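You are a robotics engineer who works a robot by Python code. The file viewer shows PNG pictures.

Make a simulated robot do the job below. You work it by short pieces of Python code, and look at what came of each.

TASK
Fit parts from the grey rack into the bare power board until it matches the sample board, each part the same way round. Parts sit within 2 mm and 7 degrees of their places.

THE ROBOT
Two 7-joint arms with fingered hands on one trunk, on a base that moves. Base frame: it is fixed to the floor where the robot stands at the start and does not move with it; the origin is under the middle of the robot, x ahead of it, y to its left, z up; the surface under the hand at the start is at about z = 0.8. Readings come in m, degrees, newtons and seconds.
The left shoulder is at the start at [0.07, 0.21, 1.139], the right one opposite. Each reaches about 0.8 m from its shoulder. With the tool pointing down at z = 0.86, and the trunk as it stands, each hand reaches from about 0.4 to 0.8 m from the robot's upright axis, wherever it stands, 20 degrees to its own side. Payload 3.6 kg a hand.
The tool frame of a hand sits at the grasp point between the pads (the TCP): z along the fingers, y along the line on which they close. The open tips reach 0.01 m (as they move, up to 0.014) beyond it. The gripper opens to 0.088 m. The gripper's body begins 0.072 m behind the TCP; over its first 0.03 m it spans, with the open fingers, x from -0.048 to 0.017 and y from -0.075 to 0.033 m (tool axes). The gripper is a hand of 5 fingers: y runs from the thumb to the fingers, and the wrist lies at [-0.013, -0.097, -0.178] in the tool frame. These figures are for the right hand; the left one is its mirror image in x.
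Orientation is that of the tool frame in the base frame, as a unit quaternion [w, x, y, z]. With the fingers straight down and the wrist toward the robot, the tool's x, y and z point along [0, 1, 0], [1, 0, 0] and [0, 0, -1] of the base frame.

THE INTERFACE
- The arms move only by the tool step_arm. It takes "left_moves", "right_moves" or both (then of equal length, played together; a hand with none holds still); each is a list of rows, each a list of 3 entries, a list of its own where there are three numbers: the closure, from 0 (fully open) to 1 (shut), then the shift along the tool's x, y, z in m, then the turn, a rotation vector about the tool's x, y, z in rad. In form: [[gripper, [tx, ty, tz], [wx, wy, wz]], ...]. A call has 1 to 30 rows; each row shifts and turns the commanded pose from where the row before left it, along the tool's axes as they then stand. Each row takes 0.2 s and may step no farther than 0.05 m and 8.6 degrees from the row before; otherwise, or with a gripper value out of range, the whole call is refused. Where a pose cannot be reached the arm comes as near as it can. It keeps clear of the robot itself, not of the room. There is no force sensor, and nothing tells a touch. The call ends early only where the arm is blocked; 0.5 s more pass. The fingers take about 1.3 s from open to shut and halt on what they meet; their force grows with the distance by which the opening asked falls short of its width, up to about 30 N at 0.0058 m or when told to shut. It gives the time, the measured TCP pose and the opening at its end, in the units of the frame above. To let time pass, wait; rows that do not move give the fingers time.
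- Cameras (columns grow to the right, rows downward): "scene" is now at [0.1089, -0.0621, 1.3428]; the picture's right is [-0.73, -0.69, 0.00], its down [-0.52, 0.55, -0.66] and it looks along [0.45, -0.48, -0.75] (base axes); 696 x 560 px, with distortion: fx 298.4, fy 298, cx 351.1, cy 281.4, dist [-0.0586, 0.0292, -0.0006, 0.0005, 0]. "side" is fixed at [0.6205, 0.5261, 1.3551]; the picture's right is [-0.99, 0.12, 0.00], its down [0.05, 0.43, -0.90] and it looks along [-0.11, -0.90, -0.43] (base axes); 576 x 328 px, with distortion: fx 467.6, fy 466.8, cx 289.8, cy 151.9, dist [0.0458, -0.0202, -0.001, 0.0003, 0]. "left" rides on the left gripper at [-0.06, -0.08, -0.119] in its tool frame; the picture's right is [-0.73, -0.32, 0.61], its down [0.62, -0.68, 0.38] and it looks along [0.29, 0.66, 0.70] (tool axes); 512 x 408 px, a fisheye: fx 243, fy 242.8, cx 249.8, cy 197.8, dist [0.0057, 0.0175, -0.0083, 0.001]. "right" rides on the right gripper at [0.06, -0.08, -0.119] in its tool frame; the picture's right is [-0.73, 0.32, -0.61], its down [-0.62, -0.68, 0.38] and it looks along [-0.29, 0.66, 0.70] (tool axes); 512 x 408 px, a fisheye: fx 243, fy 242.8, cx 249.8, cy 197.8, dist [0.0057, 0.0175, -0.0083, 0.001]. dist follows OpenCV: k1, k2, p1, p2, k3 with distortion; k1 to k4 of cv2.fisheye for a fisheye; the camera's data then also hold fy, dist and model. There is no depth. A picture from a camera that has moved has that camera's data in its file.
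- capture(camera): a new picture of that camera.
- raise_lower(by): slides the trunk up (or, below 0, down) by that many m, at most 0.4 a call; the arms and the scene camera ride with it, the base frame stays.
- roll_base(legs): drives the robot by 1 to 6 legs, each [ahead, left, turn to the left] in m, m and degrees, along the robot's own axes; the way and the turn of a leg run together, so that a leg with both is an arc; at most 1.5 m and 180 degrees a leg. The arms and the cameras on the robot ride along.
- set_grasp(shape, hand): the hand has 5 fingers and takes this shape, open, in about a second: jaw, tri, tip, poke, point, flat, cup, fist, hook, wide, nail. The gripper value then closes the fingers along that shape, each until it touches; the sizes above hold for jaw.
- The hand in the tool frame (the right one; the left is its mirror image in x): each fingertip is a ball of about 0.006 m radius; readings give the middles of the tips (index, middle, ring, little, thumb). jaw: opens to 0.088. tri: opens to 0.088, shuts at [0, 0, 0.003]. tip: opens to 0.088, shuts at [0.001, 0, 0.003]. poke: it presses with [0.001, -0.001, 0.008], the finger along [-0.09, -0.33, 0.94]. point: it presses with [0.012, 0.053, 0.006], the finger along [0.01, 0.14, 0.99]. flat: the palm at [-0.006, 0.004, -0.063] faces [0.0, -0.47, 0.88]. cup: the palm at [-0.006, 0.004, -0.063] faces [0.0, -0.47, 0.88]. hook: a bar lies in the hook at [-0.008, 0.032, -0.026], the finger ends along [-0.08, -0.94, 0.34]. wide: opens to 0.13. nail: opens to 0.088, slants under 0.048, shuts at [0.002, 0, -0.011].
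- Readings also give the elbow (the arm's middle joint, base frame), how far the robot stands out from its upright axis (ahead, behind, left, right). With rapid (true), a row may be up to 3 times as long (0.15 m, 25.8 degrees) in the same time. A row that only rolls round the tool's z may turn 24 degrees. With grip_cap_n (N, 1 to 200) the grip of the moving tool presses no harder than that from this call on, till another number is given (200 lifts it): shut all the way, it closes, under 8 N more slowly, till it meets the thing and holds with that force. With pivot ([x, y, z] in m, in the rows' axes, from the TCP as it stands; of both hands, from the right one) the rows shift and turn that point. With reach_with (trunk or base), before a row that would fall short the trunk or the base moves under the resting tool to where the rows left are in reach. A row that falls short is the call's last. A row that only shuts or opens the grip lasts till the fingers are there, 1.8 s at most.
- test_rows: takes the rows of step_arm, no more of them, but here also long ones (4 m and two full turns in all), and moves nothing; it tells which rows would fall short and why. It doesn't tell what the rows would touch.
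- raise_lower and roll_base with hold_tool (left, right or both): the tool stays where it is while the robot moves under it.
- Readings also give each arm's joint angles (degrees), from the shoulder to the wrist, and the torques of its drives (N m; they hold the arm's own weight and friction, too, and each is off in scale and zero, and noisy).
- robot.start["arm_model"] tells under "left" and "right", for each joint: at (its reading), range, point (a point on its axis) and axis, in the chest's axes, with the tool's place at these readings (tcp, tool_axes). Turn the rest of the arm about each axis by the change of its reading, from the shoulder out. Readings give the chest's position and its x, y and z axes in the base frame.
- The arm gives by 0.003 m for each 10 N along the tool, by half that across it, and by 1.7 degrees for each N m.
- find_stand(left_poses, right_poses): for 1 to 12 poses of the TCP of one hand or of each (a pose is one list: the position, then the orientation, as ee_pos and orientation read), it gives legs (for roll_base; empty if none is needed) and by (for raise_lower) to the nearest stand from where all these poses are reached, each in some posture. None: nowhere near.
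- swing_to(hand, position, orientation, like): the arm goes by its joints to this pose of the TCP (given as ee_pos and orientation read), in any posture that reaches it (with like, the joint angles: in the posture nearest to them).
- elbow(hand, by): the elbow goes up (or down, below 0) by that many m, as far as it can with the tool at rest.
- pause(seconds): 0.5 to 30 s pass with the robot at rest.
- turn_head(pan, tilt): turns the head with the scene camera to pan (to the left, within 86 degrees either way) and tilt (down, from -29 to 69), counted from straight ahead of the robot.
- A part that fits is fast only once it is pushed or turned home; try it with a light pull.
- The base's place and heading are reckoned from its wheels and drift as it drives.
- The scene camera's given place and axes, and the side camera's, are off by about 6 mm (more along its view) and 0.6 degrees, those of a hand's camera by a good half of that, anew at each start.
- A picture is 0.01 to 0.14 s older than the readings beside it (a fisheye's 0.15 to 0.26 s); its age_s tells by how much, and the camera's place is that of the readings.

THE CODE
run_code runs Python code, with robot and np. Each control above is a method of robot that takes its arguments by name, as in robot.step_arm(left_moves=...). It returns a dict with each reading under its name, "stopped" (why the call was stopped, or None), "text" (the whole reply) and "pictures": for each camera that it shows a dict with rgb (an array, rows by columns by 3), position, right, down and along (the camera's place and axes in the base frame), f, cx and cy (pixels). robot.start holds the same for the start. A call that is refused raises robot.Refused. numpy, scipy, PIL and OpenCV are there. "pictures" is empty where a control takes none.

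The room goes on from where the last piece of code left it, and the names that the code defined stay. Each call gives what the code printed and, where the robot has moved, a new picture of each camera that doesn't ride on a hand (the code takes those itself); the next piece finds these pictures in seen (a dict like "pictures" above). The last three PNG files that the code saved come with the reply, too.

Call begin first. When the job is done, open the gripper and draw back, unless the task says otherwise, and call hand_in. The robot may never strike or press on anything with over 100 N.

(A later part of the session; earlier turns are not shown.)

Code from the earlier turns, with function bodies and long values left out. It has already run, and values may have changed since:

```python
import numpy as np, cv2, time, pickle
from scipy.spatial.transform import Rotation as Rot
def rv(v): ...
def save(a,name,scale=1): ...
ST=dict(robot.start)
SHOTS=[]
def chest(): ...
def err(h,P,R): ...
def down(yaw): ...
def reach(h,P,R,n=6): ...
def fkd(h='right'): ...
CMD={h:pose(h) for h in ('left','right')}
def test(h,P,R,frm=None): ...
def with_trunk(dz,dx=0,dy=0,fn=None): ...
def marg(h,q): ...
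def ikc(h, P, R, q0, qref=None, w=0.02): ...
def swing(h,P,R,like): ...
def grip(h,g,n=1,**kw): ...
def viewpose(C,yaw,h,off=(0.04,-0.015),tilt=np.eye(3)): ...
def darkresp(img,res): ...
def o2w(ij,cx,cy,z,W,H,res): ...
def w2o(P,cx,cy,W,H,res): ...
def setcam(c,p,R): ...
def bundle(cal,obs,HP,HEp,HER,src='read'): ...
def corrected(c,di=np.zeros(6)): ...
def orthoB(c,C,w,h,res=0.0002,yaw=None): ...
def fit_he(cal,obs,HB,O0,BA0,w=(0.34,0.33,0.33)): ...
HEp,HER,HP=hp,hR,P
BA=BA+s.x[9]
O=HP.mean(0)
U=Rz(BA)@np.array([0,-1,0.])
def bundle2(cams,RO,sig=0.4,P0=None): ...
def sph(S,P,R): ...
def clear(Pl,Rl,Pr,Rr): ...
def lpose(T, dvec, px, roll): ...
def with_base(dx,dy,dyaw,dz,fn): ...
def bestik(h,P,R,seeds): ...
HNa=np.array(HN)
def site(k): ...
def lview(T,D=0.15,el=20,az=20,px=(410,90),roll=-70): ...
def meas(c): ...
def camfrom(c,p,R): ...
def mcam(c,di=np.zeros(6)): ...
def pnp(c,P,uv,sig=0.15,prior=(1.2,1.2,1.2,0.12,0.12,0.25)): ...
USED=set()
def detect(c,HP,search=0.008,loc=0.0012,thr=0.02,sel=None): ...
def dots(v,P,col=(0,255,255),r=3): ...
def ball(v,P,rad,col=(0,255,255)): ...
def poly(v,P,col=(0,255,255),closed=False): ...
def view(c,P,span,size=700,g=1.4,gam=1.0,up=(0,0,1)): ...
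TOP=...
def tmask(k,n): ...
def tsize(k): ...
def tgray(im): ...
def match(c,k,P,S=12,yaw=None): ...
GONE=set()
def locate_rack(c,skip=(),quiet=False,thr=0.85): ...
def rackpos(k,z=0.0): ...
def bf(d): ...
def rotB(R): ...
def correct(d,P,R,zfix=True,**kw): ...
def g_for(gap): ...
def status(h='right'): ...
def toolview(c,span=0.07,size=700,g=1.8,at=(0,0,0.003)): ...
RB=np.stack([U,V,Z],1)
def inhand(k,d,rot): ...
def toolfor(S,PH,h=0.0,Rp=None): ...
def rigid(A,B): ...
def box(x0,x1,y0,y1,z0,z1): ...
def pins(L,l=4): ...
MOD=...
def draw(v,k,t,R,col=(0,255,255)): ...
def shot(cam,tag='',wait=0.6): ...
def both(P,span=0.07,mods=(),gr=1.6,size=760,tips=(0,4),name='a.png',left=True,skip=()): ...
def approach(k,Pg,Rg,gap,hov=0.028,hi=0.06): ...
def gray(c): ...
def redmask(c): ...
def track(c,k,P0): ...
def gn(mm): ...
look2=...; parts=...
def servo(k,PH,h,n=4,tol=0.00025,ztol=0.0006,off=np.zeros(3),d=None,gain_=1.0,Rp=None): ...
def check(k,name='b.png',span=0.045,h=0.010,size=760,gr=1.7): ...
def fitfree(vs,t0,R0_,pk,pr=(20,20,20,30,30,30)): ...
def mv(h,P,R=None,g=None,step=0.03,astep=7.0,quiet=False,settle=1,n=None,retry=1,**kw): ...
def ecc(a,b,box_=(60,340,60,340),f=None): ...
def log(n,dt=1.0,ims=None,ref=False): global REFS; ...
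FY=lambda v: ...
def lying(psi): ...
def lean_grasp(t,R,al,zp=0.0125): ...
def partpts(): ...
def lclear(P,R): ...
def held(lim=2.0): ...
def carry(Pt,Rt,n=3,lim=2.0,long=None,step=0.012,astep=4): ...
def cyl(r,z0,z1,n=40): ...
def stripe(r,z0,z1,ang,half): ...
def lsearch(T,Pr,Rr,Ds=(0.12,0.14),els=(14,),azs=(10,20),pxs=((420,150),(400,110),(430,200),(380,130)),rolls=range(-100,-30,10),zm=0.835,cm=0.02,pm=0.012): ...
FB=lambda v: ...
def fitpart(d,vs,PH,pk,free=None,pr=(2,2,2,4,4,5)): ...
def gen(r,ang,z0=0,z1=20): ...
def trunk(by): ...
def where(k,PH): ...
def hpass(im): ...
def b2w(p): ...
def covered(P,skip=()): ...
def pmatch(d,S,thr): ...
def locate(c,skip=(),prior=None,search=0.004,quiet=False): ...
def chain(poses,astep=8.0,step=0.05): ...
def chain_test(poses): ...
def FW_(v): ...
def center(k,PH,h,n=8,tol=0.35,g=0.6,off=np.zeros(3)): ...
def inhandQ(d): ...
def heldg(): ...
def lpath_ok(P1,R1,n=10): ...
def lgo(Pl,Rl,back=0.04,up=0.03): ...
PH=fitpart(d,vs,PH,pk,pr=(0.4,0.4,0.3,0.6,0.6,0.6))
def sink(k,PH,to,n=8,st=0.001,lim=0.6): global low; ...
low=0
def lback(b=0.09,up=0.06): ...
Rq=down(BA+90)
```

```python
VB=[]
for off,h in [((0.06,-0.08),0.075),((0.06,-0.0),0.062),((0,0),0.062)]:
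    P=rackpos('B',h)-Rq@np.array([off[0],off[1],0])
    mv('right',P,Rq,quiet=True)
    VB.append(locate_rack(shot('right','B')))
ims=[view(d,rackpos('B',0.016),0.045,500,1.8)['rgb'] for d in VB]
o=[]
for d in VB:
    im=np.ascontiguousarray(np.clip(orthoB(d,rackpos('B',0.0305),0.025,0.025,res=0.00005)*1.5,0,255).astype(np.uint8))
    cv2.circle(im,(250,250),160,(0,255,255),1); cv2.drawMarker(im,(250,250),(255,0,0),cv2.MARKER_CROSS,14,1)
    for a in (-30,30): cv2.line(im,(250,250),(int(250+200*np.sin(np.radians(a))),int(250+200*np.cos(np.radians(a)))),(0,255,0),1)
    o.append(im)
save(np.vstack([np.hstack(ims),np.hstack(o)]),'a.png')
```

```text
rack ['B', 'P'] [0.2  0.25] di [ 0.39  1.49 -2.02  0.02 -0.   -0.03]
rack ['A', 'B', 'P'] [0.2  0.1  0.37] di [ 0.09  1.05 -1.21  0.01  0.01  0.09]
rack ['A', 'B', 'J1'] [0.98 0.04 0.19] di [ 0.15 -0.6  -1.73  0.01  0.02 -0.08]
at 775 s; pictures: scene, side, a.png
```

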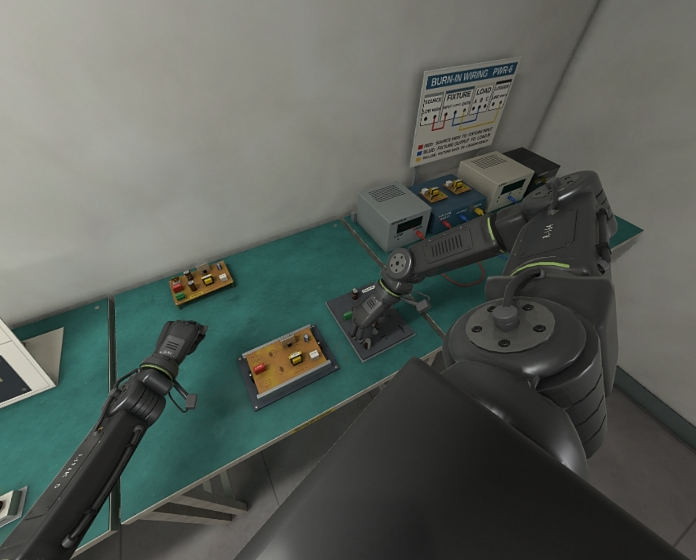

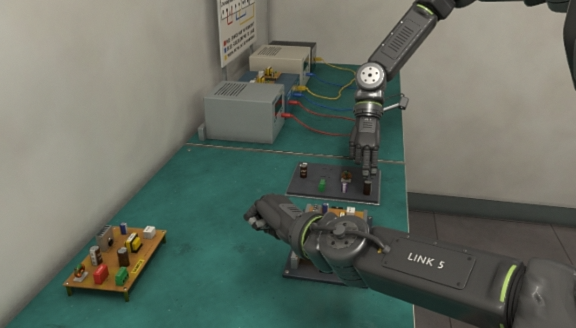

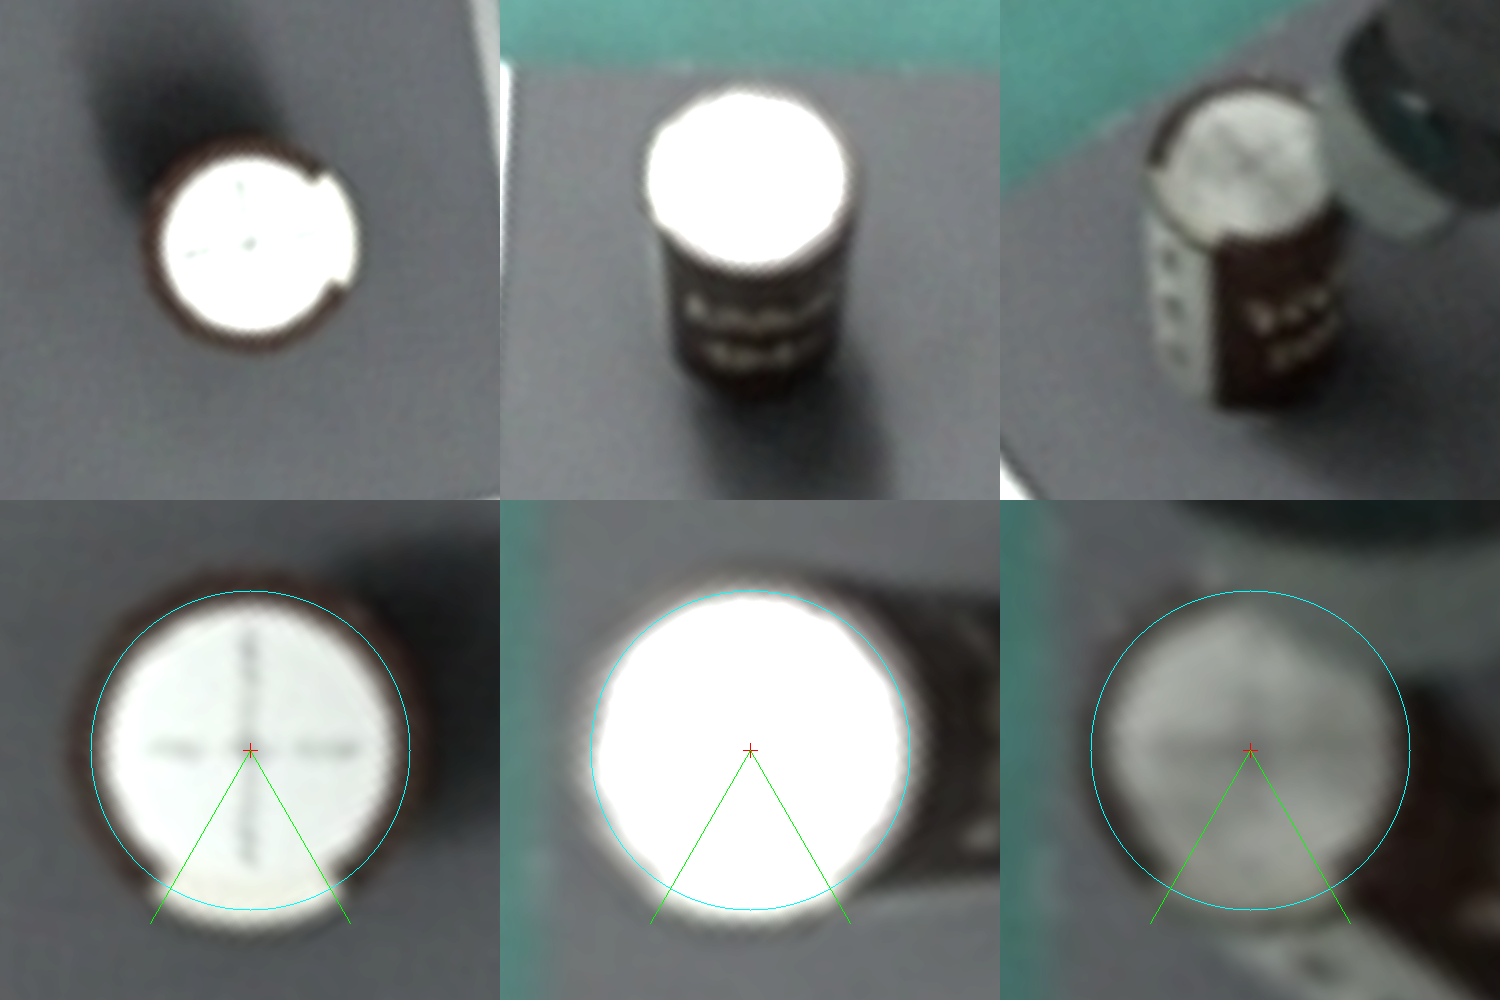

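```python
MOD['C2']=cyl(9,0.5,30.5)+stripe(9,0.5,30.5,180,34)+pins([(-3.75,0),(3.75,0)])
MOD['C3']=cyl(9,0.5,30.5)+stripe(9,0.5,30.5,0,34)+pins([(-3.75,0),(3.75,0)])
k='C2'; src='B'; Rg=down(BA+90)
Pg=rackpos(src,0.0255)-Rg[:,1]*0.0007
d=approach(src,Pg,Rg,0.029,hov=0.024,hi=0.04)
if np.abs(bf(d['P']-Pg)[:2]).max()>0.5:
    correct(d,Pg,Rg,step=0.002); d=locate_rack(shot('right',k)); print('left over',bf(d['P']-Pg),rotB(d['R']@Rg.T))
PH=inhand(src,d,90); t,R=parts(d,PH); dG=d
v=view(d,rackpos(src,0.018),0.06,700,1.8); raw=v['rgb'].copy(); draw(v,k,t,R); save(np.hstack([raw,v['rgb']]),'a.png'); status()
```

```text
right cmd [ 0.3309 -0.3709  0.8758] read-cmd mm [-1.4  2.  -1.6] deg [0.07 0.45 0.05] gap 0.0307 q [  57   86 -102  102  131  -34  -94]
rack ['B', 'J1'] [0.07 0.19] di [-0.95  0.77 -1.54  0.01  0.03 -0.11]
  correct by [  1.28   1.   -15.38] [0.31 0.04 0.02]
  correct by [ 1.28 -0.43 -6.07] [-0.16  0.13  0.01]
rack ['A', 'B', 'J1'] [0.25 0.03 0.73] di [ 0.04  0.88 -2.18  0.01  0.03  0.11]
left over [-0.27  0.47 -0.58] [ 0.11 -0.12  0.19]
gap 0.0306 tips [[8.7, 20.4, 3.1], [-7.3, 21.4, 3.2], [-0.2, -21.5, 3.2]]
at 781 s; pictures: scene, side, a.png
```

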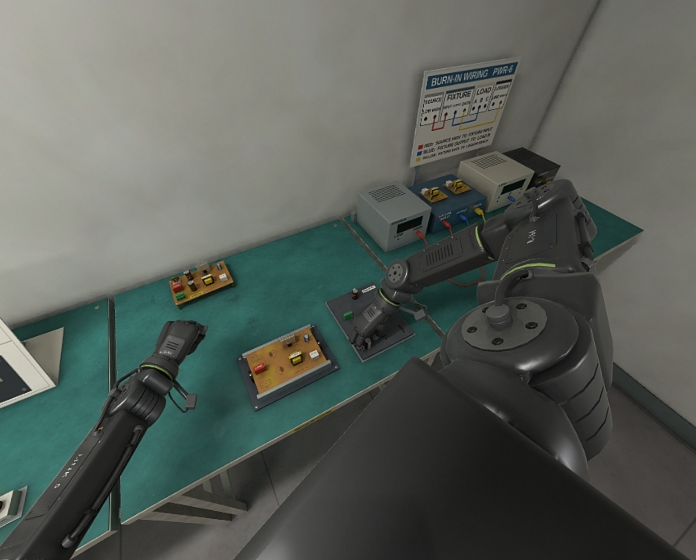

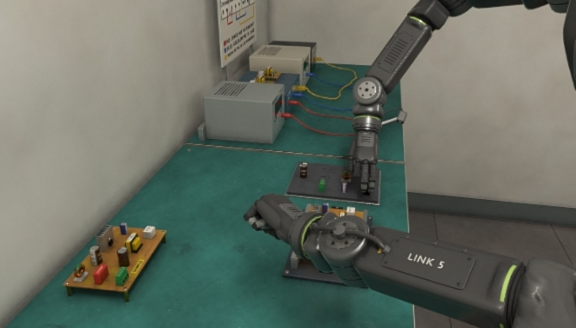

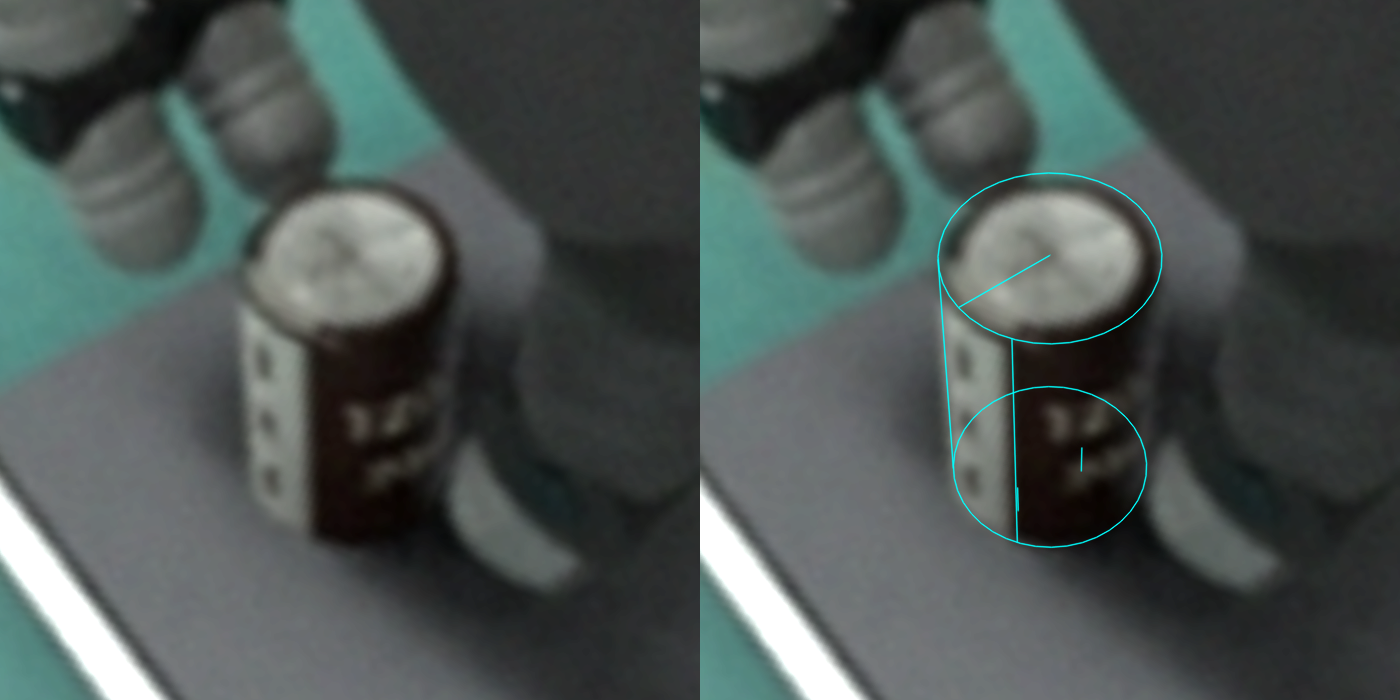

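```python
MOD['C2']=cyl(8.9,0.5,30.5)+stripe(8.9,0.5,30.5,180,32)+pins([(-3.75,0),(3.75,0)])
MOD['C3']=cyl(8.9,0.5,30.5)+stripe(8.9,0.5,30.5,0,32)+pins([(-3.75,0),(3.75,0)])
TRK=(0,0,0.004); REFS=d; FEAT=None
def tv_(c=None): return toolview(c or SHOTS[-1],0.055,500,2.2,at=(0,0,0.008))['rgb']
def settle(nmax=10,need=2):
    prev=None; same=0
    for i in range(nmax):
        log(1,1.0); cur=(ST['right_finger_gap'],str(ST['right_fingertips']))
        same=same+1 if cur==prev else 0; prev=cur
        if same>=need: return True
    return False
ims=[tv_(d)]
grip('right',gn(22),2); grip('right',gn(15.2),2)
print(settle(6)); ims.append(tv_()); REFS=SHOTS[-1]
mv('right',CMD['right'][0]+[0,0,0.0028],CMD['right'][1],step=0.001,quiet=True)
print(settle(8)); ims.append(tv_())
ims.append(np.dstack([ims[1].mean(2),ims[2].mean(2),ims[2].mean(2)]).astype(np.uint8))
save(np.hstack(ims),'a.png')
```

```text
784.3 0.0153 [[7.2, 13.4, 2.6], [-8.6, 13.9, 3.2], [0.7, -13.8, 1.5]] (array([-0.62, -0.13]), 1.5)
785.3 0.0144 [[7.2, 13.4, 2.6], [-8.6, 12.8, 4.3], [0.9, -13.4, 2.6]] (array([-0.52, -0.14]), 1.6)
786.3 0.0138 [[8.0, 12.8, 3.9], [-8.6, 12.8, 4.3], [0.9, -13.4, 2.6]] (array([-0.55, -0.14]), 2.1)
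787.3 0.0138 [[8.0, 12.8, 3.9], [-8.6, 12.8, 4.3], [0.9, -13.4, 2.6]] (array([-0.55, -0.17]), 2.0)
788.3 0.0138 [[8.0, 12.8, 3.9], [-8.6, 12.8, 4.3], [0.9, -13.4, 2.6]] (array([-0.55, -0.15]), 2.0)
True
790.4 0.0138 [[8.0, 12.8, 3.9], [-8.6, 12.8, 4.3], [0.9, -13.4, 2.6]] (array([-0.07,  0.09]), -0.2)
791.4 0.0138 [[8.0, 12.8, 3.9], [-8.6, 12.8, 4.3], [0.9, -13.4, 2.6]] (array([-0.06,  0.09]), -0.2)
792.4 0.0139 [[8.0, 12.8, 3.9], [-8.6, 12.8, 4.3], [-0.1, -13.0, 2.8]] (array([0.18, 0.09]), -0.7)
793.4 0.0128 [[8.0, 12.8, 3.9], [-8.6, 12.8, 4.3], [-0.1, -13.0, 2.8]] (array([0.39, 0.21]), -0.9)
794.4 0.0128 [[8.0, 12.8, 3.9], [-8.6, 12.8, 4.3], [-0.1, -13.0, 2.8]] (array([0.4 , 0.22]), -0.9)
795.4 0.0128 [[8.0, 12.8, 3.9], [-8.6, 12.8, 4.3], [-0.1, -13.0, 2.8]] (array([0.4 , 0.22]), -0.9)
True
at 795 s; pictures: scene, side, a.png
```

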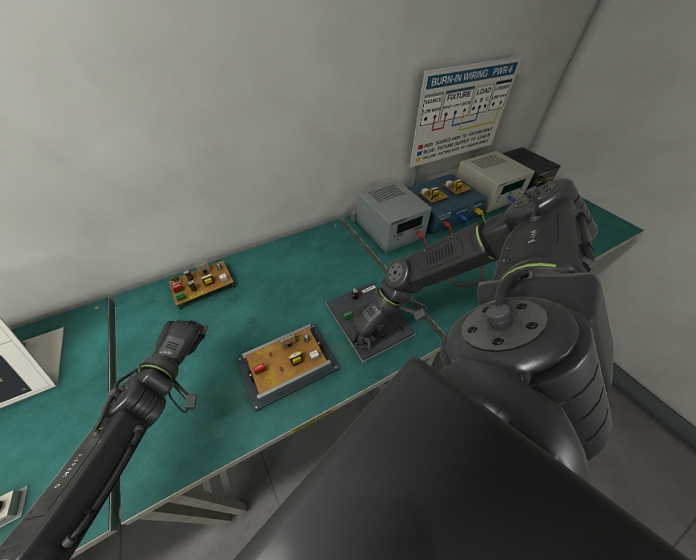

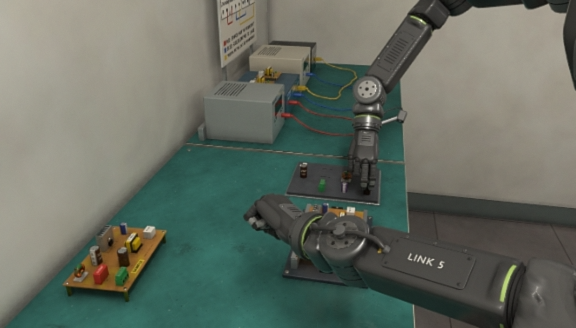

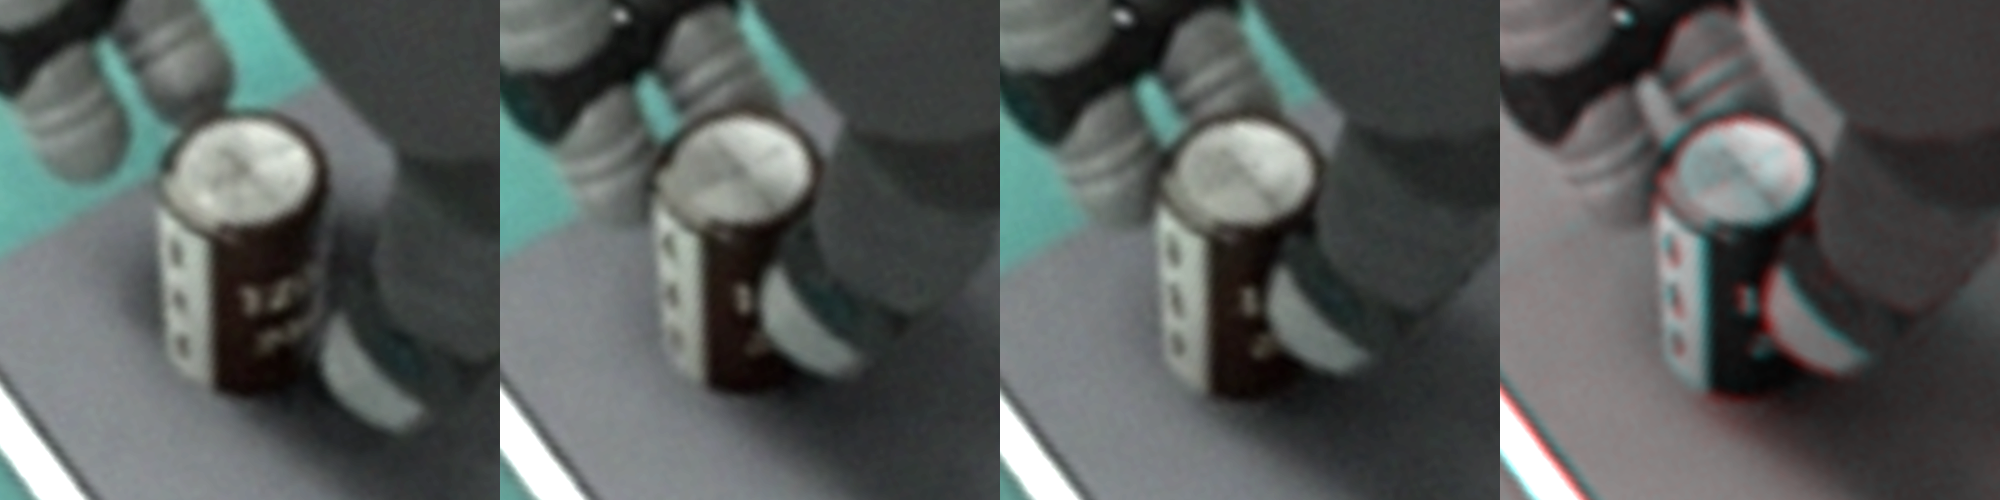

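```python
REFS=SHOTS[-1]; ims=[tv_()]
mv('right',CMD['right'][0]+[0,0,0.004],CMD['right'][1],step=0.001,quiet=True)
ok=settle(6); ims.append(tv_()); e=ecc(REFS,SHOTS[-1])
if ok and np.abs(e[0]).max()<1.0:
    mv('right',CMD['right'][0]+[0,0,0.012],CMD['right'][1],step=0.003,quiet=True)
    settle(5); ims.append(tv_())
save(np.hstack(ims),'a.png')
GONE.add('B')
S=site(k); Pt,Rt=toolfor(S,PH,0.012); print(Pt)
p0,r0=CMD['right']; Pu=p0.copy(); Pu[2]=0.908; Ph=Pt.copy(); Ph[2]=0.908
chain_test([(Pu,r0),((Pu+Ph)/2,down(BA+45)),(Ph,Rt),(Pt-[0,0,0.012],Rt)])
res=lsearch(S+[0,0,0.012],Pt,Rt,Ds=(0.12,0.14),els=(10,14,18),azs=(0,10,20,30),pxs=((400,110),(380,80)),rolls=range(-90,-50,10),cm=0.02,pm=0.016)
for r_ in res[:30]: print(r_)
```

```text
797.7 0.0128 [[8.0, 12.8, 3.9], [-8.6, 12.8, 4.3], [-0.1, -13.0, 2.8]] (array([-0.01,  0.04]), -0.2)
798.7 0.0128 [[8.0, 12.8, 3.9], [-8.6, 12.8, 4.3], [-0.1, -13.0, 2.8]] (array([-0.01,  0.04]), -0.2)
799.7 0.0128 [[8.0, 12.8, 3.9], [-8.6, 12.8, 4.3], [-0.1, -13.0, 2.8]] (array([-0.02,  0.04]), -0.2)
802.0 0.0128 [[8.0, 12.8, 3.9], [-8.6, 12.8, 4.3], [-0.1, -13.0, 2.8]] (array([-0.02,  0.05]), -0.2)
803.0 0.0128 [[8.0, 12.8, 3.9], [-8.6, 12.8, 4.3], [-0.1, -13.0, 2.8]] (array([-0.02,  0.05]), -0.2)
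804.0 0.0128 [[8.0, 12.8, 3.9], [-8.6, 12.8, 4.3], [-0.1, -13.0, 2.8]] (array([-0.02,  0.06]), -0.2)
[ 0.4815 -0.1867  0.8685]
6 every row is in reach
(0.12, 10, 30, (380, 80), -70, 0.026, 0.843, 0.025, array([ 42.,  -2., -74.,  39.,  24.,  20.,  -3.]), 21)
(0.12, 10, 30, (400, 110), -80, 0.029, 0.842, 0.023, array([ 44.,  -6., -77.,  28.,  21.,  31.,  12.]), 17)
(0.12, 14, 30, (380, 80), -70, 0.022, 0.849, 0.027, array([ 42.,  -1., -74.,  43.,  21.,  13.,  -3.]), 22)
(0.12, 14, 30, (400, 110), -80, 0.027, 0.845, 0.025, array([ 44.,  -3., -76.,  35.,  18.,  23.,  12.]), 19)
(0.12, 14, 20, (380, 80), -70, 0.022, 0.849, 0.034, array([ 50., -14., -81.,  13.,   3.,  34.,  22.]), 8)
(0.12, 18, 30, (400, 110), -80, 0.024, 0.848, 0.027, array([ 44.,  -2., -76.,  39.,  15.,  16.,  14.]), 20)
(0.14, 10, 30, (380, 80), -60, 0.025, 0.846, 0.04, array([ 38.,   4., -68.,  52.,  18.,  18., -12.]), 27)
(0.14, 10, 30, (400, 110), -70, 0.026, 0.845, 0.037, array([ 40.,   2., -71.,  44.,  16.,  27.,   2.]), 25)
(0.14, 10, 30, (380, 80), -70, 0.036, 0.846, 0.03, array([ 40.,   3., -70.,  47.,  17.,  17.,   0.]), 25)
(0.14, 10, 30, (400, 110), -80, 0.037, 0.845, 0.028, array([ 41.,   0., -73.,  39.,  16.,  27.,  13.]), 23)
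(0.14, 10, 20, (380, 80), -60, 0.024, 0.846, 0.043, array([ 46.,  -3., -76.,  33.,   6.,  33.,   8.]), 20)
(0.14, 10, 20, (380, 80), -70, 0.035, 0.846, 0.034, array([ 48.,  -8., -78.,  22.,   4.,  35.,  21.]), 15)
(0.14, 14, 30, (380, 80), -60, 0.022, 0.856, 0.043, array([ 38.,   5., -68.,  55.,  14.,  11.,  -9.]), 27)
(0.14, 14, 30, (400, 110), -70, 0.024, 0.855, 0.04, array([ 41.,   3., -71.,  48.,  13.,  21.,   4.]), 26)
(0.14, 14, 30, (380, 80), -70, 0.033, 0.854, 0.033, array([ 40.,   4., -70.,  51.,  13.,  10.,   3.]), 26)
(0.14, 14, 30, (400, 110), -80, 0.035, 0.85, 0.03, array([ 42.,   2., -73.,  44.,  13.,  19.,  14.]), 25)
(0.14, 14, 30, (380, 80), -80, 0.044, 0.835, 0.024, array([ 42.,   3., -74.,  47.,  11.,   9.,  17.]), 25)
(0.14, 14, 20, (380, 80), -60, 0.021, 0.856, 0.046, array([ 47.,  -1., -77.,  39.,   1.,  26.,  11.]), 22)
(0.14, 14, 20, (380, 80), -70, 0.032, 0.854, 0.037, array([ 48.,  -4., -78.,  31.,  -1.,  27.,  24.]), 19)
(0.14, 14, 20, (400, 110), -70, 0.023, 0.855, 0.044, array([ 48.,  -6., -78.,  25.,   3.,  39.,  20.]), 16)
(0.14, 14, 20, (380, 80), -80, 0.043, 0.835, 0.028, array([ 50.,  -9., -80.,  19.,  -5.,  30.,  37.]), 13)
(0.14, 18, 30, (400, 110), -70, 0.021, 0.865, 0.043, array([ 42.,   4., -72.,  52.,   9.,  14.,   7.]), 27)
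(0.14, 18, 30, (380, 80), -70, 0.031, 0.858, 0.035, array([ 42.,   4., -72.,  54.,   9.,   4.,   7.]), 27)
(0.14, 18, 30, (400, 110), -80, 0.032, 0.854, 0.033, array([ 43.,   3., -74.,  48.,  10.,  13.,  17.]), 26)
(0.14, 18, 30, (380, 80), -80, 0.041, 0.84, 0.026, array([ 44.,   4., -77.,  50.,  11.,   3.,  19.]), 26)
(0.14, 18, 30, (400, 110), -90, 0.043, 0.836, 0.024, array([ 44.,   2., -76.,  45.,   8.,  12.,  30.]), 25)
(0.14, 18, 20, (380, 80), -70, 0.03, 0.858, 0.039, array([ 49.,  -2., -80.,  37.,  -8.,  20.,  30.]), 20)
(0.14, 18, 20, (400, 110), -70, 0.02, 0.865, 0.047, array([ 49.,  -3., -78.,  33.,  -2.,  31.,  24.]), 19)
(0.14, 18, 20, (380, 80), -80, 0.04, 0.84, 0.031, array([ 50.,  -5., -81.,  29., -13.,  22.,  45.]), 17)
(0.14, 18, 20, (400, 110), -80, 0.031, 0.854, 0.037, array([ 50.,  -7., -80.,  24.,  -3.,  32.,  35.]), 15)
at 804 s; pictures: scene, side, a.png
```

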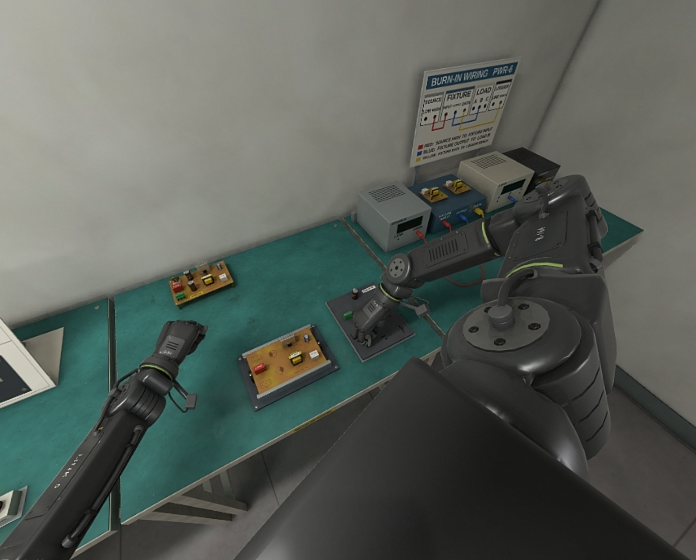

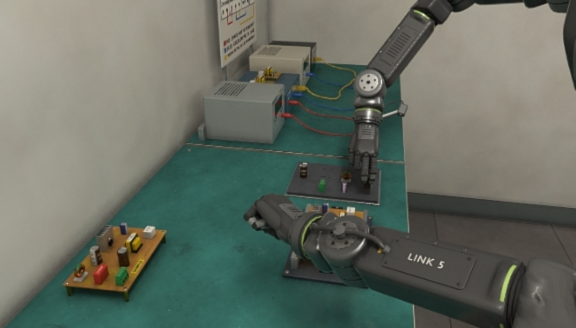

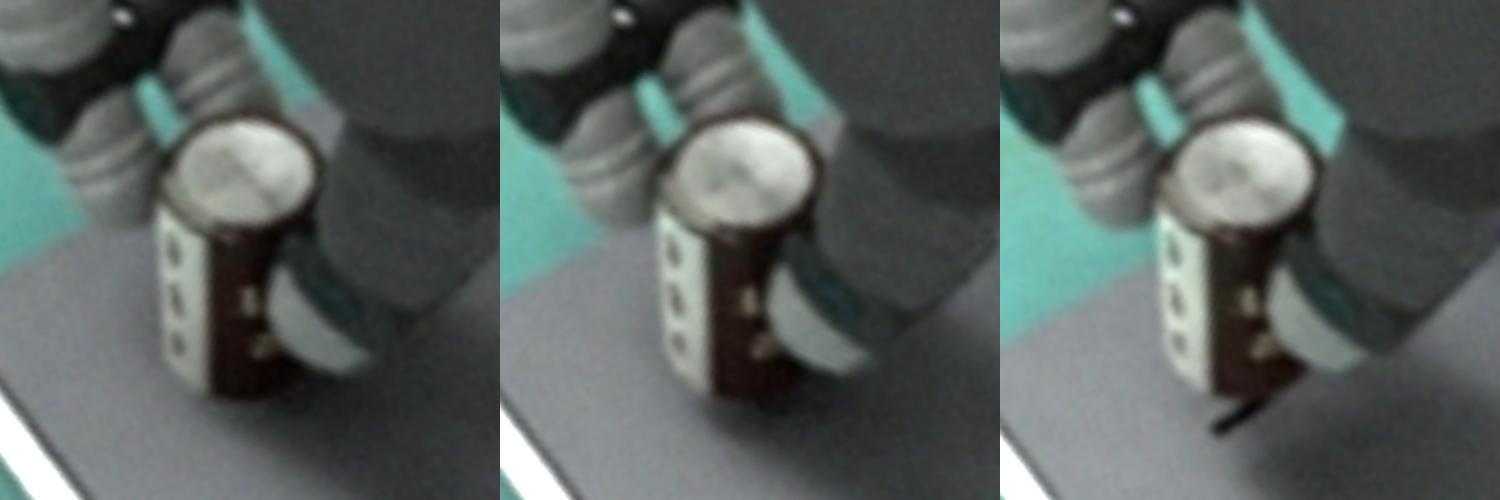

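```python
def carry2(Pt,Rt,zc=0.912,n=4,long=None,via=None):
    global REFS
    p0,r0=CMD['right']; Pu=p0.copy(); Pu[2]=zc; Ph=Pt.copy(); Ph[2]=zc
    dv=Rot.from_matrix(Rt@r0.T).as_rotvec()
    if long is not None and np.sign(dv[2])!=long: dv=dv*(1-2*np.pi/np.linalg.norm(dv))
    cl_=min(clear(*CMD['left'],Pu+(Ph-Pu)*f,rv(dv*f)@r0)[0] for f in np.linspace(0,1,11)); print('clear of left',round(cl_,3)); assert cl_>0.015
    g0=ST['right_finger_gap']
    mv('right',Pu,r0,step=0.006,quiet=True); ims=[heldg()]
    for f in np.arange(1,n+1)/n:
        mv('right',Pu+(Ph-Pu)*f,rv(dv*f)@r0,step=0.012,astep=4,quiet=True); ims.append(heldg())
        if abs(ST['right_finger_gap']-g0)>0.0008:
            save(np.hstack(ims),'c.png'); raise RuntimeError('gap changed')
    save(np.hstack(ims[-5:]),'c.png')
def hover(k,PH,h=0.013):
    d=locate(shot('right',k),skip=(k,)); Pt,Rt=toolfor(site(k),PH,h)
    mv('right',CMD['right'][0]+(Pt-d['P']),Rt@d['R'].T@CMD['right'][1],step=0.005)
REFS=SHOTS[-1]
carry2(Pt,Rt)
hover(k,PH)
Pl,Rl=lview(S+[0,0,0.012],0.14,14,20,(380,80),-70); lgo(Pl,Rl)
d,dl,vs=look2(k,PH,span=0.06,h=0.024,size=900,gr=1.6,gl=1.4)
```

```text
clear of left 0.073
  held? 0.0128 [[8.0, 12.8, 3.9], [-8.6, 12.8, 4.3], [-0.1, -13.0, 2.8]] (array([ 0.02, -0.01]), 0.5)
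  held? 0.0128 [[8.0, 12.8, 3.9], [-8.6, 12.8, 4.3], [-0.1, -13.0, 2.8]] (array([-0.01,  0.22]), 2.7)
  held? 0.0127 [[8.0, 12.8, 3.9], [-8.6, 12.8, 4.3], [-0.1, -13.0, 2.8]] (array([-0.08,  0.38]), 1.4)
  held? 0.0127 [[8.0, 12.8, 3.9], [-8.6, 12.8, 4.3], [-0.1, -13.0, 2.8]] (array([0.17, 0.43]), 2.1)
  held? 0.0127 [[8.0, 12.8, 3.9], [-8.6, 12.8, 4.3], [-0.1, -13.0, 2.8]] (array([0.71, 0.19]), 5.7)
right n 41 med res 0.11 di [ 0.59 -1.36 -1.49  0.02 -0.12  0.08]
right cmd [ 0.482  -0.1905  0.8727] read-cmd mm [-1.4  4.5 -2.2] deg [-0.33  0.3   0.19] gap 0.0127 q [ 48  46 -84 109  16 -76  93]
min clear hand/parts/z [0.067 0.076 0.884]
min clear hand/parts/z [0.035 0.037 0.854]
left cmd [ 0.5977 -0.1472  0.8659] read-cmd mm [-1.4 -1.   1.8] deg [-0.14  0.22  0.37] gap 0.0805 q [ 45  -3 -68  34 -18  26  31]
right n 39 med res 0.1 di [-0.14  0.52 -1.9  -0.05 -0.07  0.23]
left n 18 med res 0.19 di [-0.75  0.12  0.64  0.07  0.03  0.11]
part at [ 1.23 -0.4  13.18] rot [-0.02 -0.12 -0.08] gap 0.0127
at 823 s; pictures: scene, side, c.png, a.png
```

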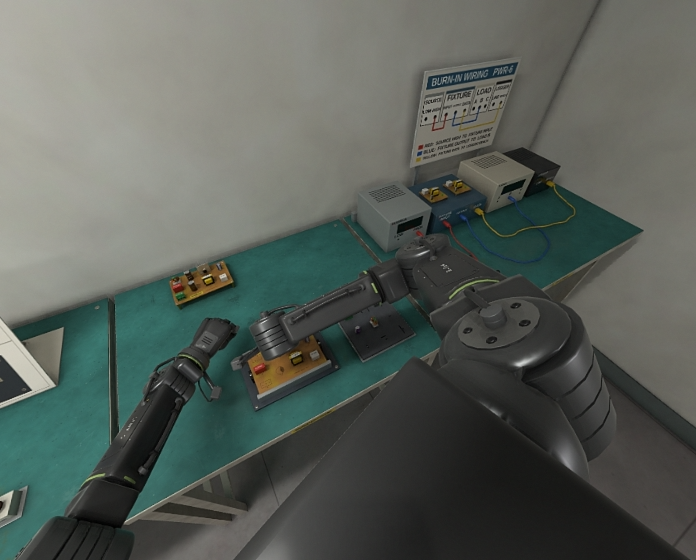

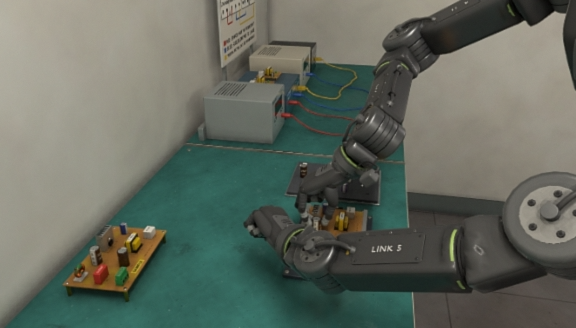

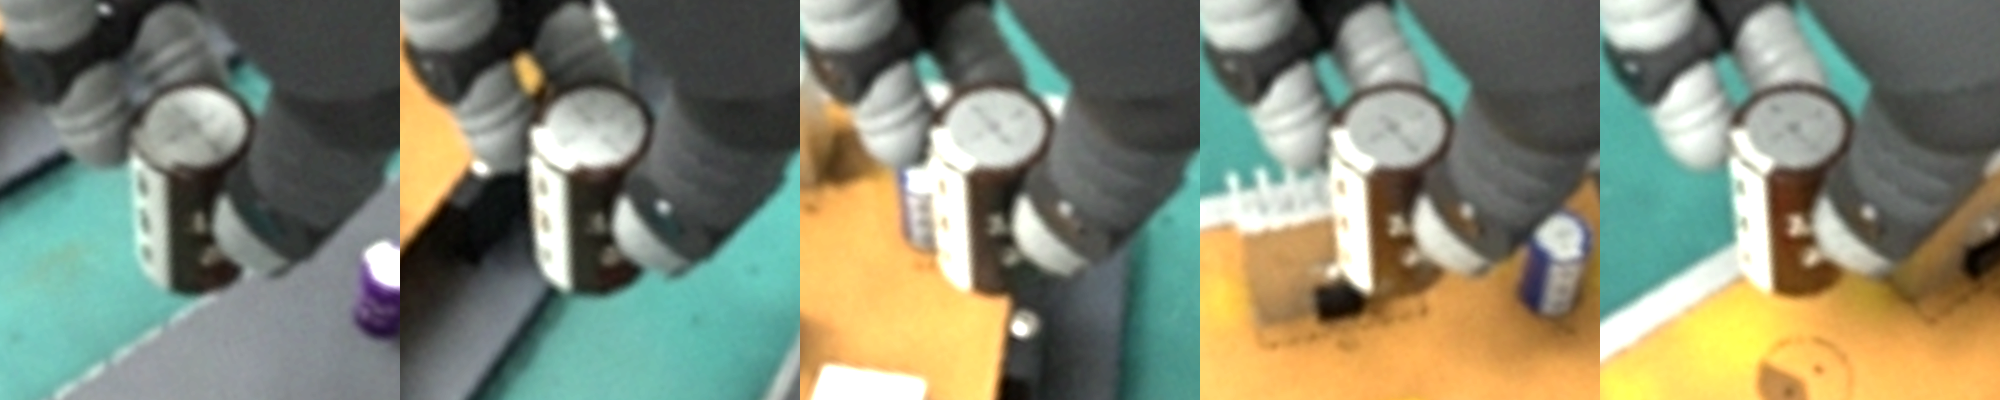

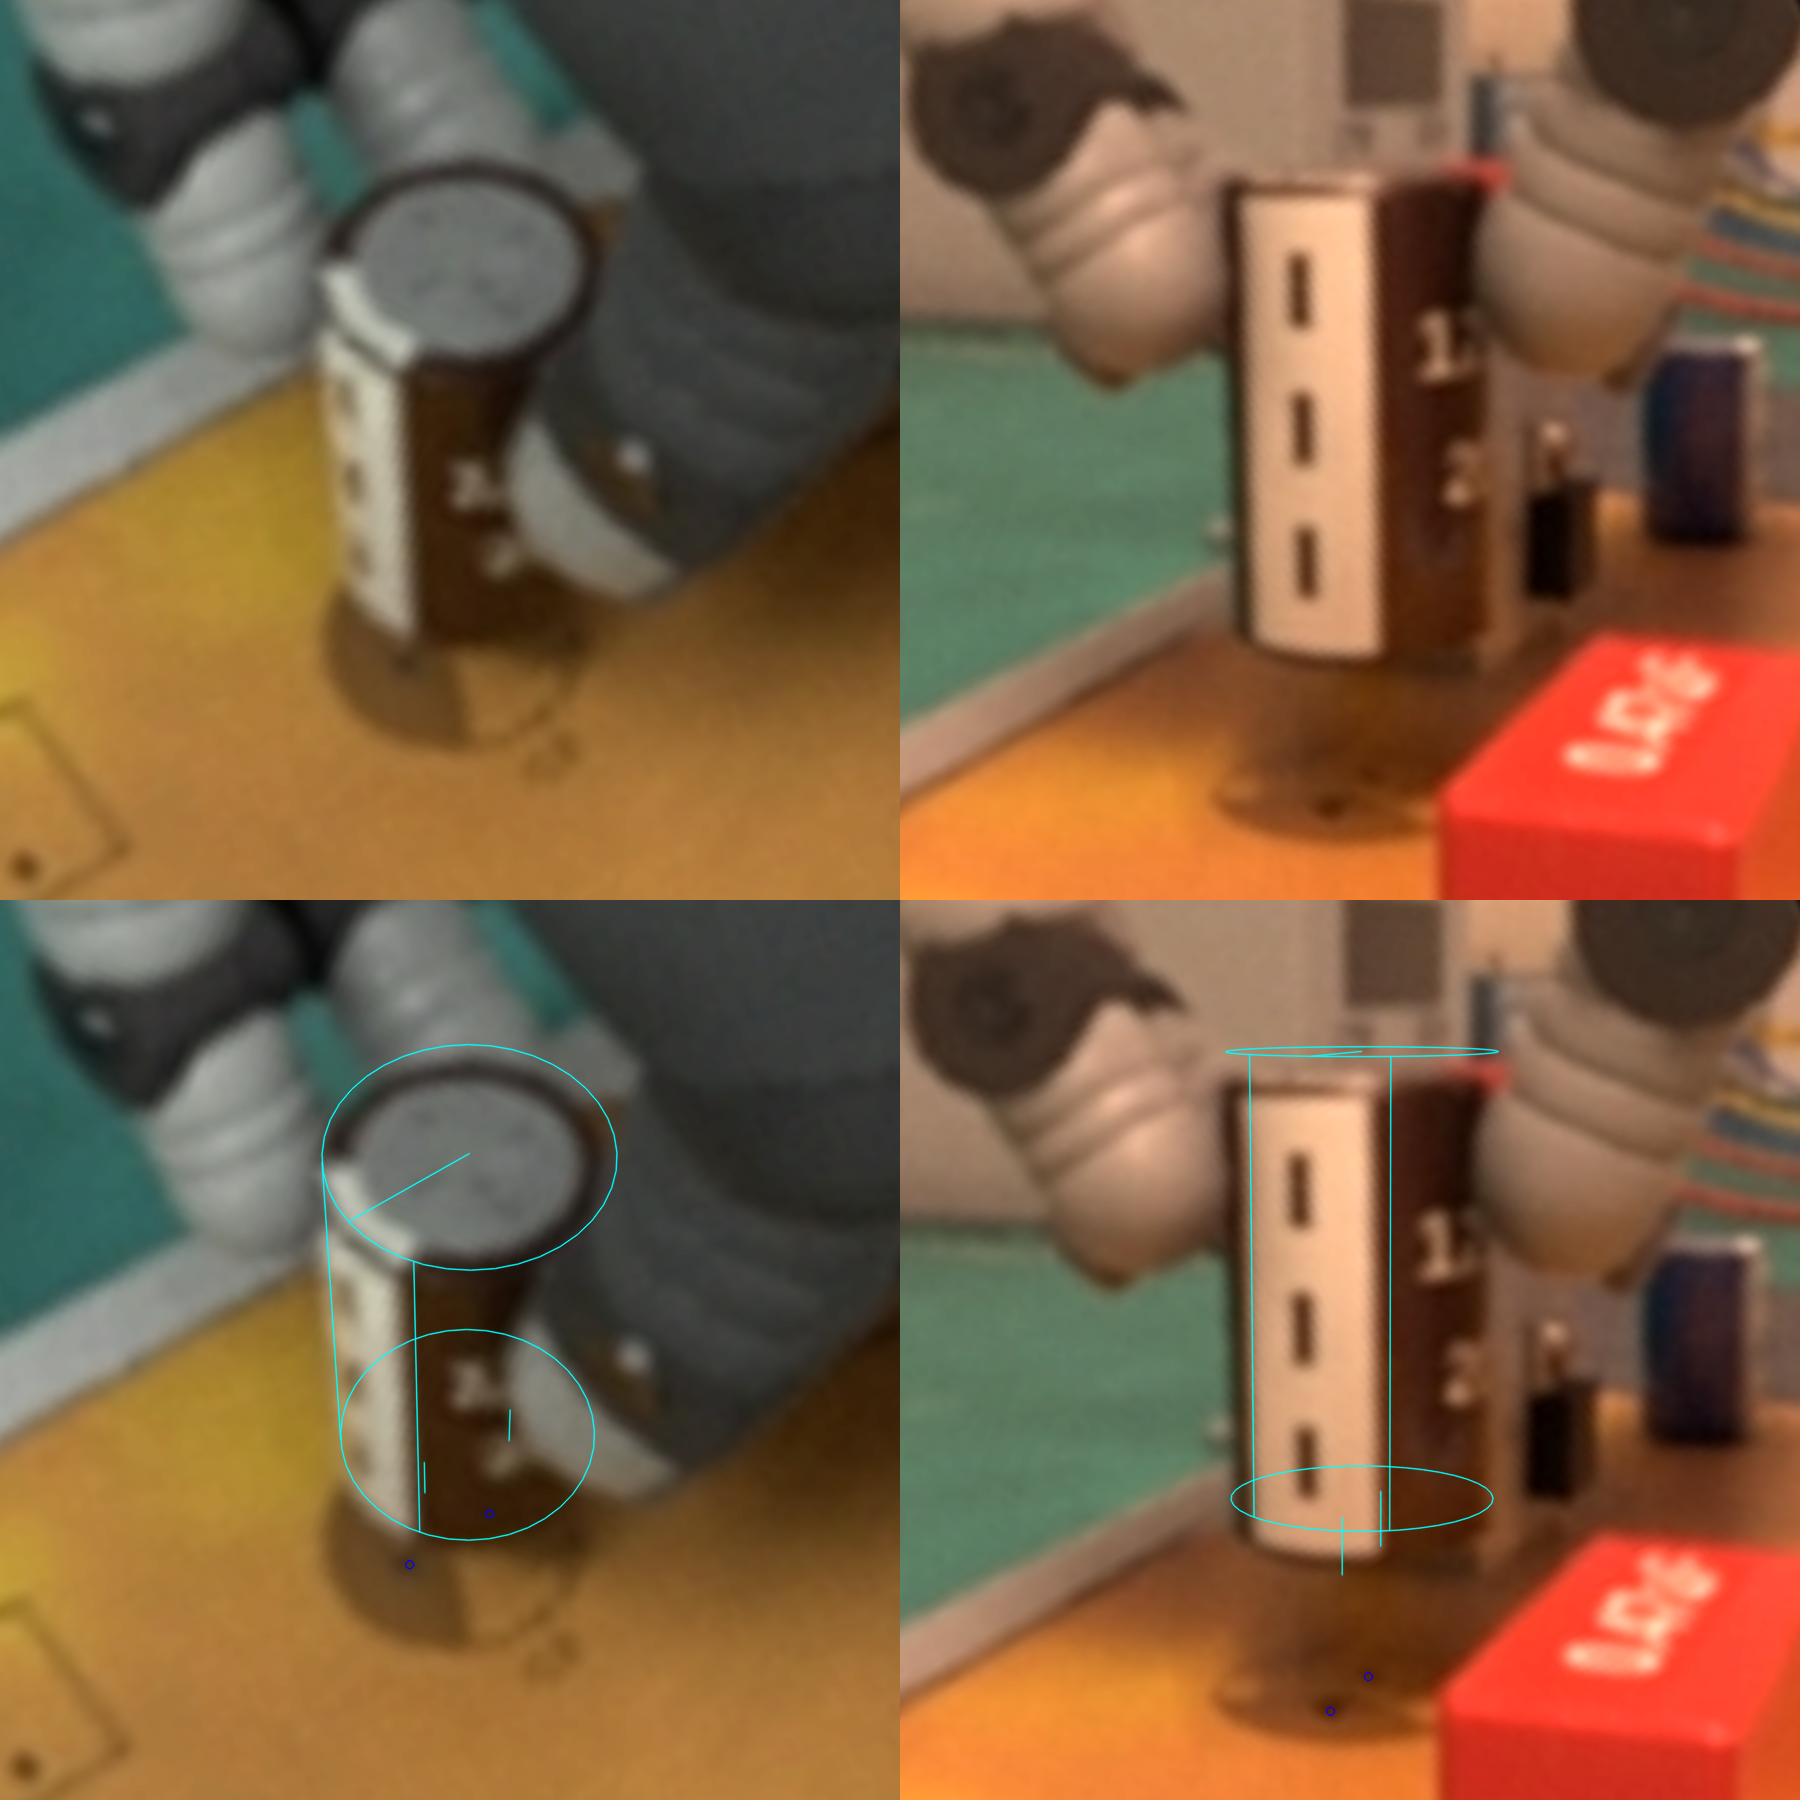

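```python
r_=8.9
pk=[(0,(0,0,30.5),(470,268)),(0,gen(r_,212),(404,400)),(0,gen(r_,212),(415,625)),(0,('sil',r_),(321,350)),(0,('sil',r_),(341,590)),(0,('rim',r_,0.5),(470,648),6),
    (1,('sil',r_),(325,220),3),(1,('sil',r_),(334,620),3),(1,('sil',r_),(592,450),4),(1,('sil',r_),(593,630),4),
    (1,gen(r_,148),(341,220),4),(1,gen(r_,148),(353,630),4),(1,gen(r_,212),(478,220),3),(1,gen(r_,212),(484,640),3),
    (1,gen(r_,180),(399,290),2),(1,gen(r_,180),(403,430),2),(1,gen(r_,180),(407,563),2),(1,('rim',r_,0.5),(450,658),3),(1,('rim',r_,30.5),(430,184),5)]
PH=fitpart(d,vs,PH,pk,pr=(2,2,3,4,4,6))
t,R=parts(d,PH); print(bf(t-S),rotB(R@RB.T))
def redraw(d,dl,PH,span,h,size=900,gr=1.6,gl=1.4,name='a.png'):
    t,R=parts(d,PH); vs=[view(d,S+[0,0,h],span,size,gr),view(dl,S+[0,0,h],span,size,gl)]
    for v in vs: draw(v,k,t,R); dots(v,HP[HNa==k],(0,0,255),4)
    save(np.hstack([v['rgb'] for v in vs]),name)
def pinview(d,dl,PH,h=0.006,span=0.026,name='b.png',g=1.8,stretch=True):
    t,R=parts(d,PH); v=view(dl,S+[0,0,h],span,760,g); raw=v['rgb'].copy()
    if stretch:
        a=raw.astype(float); b=a-0.75*cv2.GaussianBlur(a,(0,0),45); raw=np.clip((b-b.mean((0,1)))*3.0+128,0,255).astype(np.uint8)
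    draw(v,k,t,R); dots(v,HP[HNa==k],(0,0,255),4); save(np.hstack([raw,v['rgb']]),name)
redraw(d,dl,PH,0.06,0.024); pinview(d,dl,PH)
```

```text
change [-0.05 -0.18 -1.79 -1.02  0.23 -3.18] sd [0.26 0.17 0.19 0.47 0.69 0.79] res [-0.9 -0.1  0.1 -0.5  1.2  0.9  1.  -1.  -0.5 -0.4 -0.4  0.1 -0.4 -0.1 -0.2  0.8  0.2 -0.5 -0.3  0.1]
[ 1.18 -0.58 11.39] [-1.05  0.11 -3.25]
at 823 s; pictures: a.png, b.png
```

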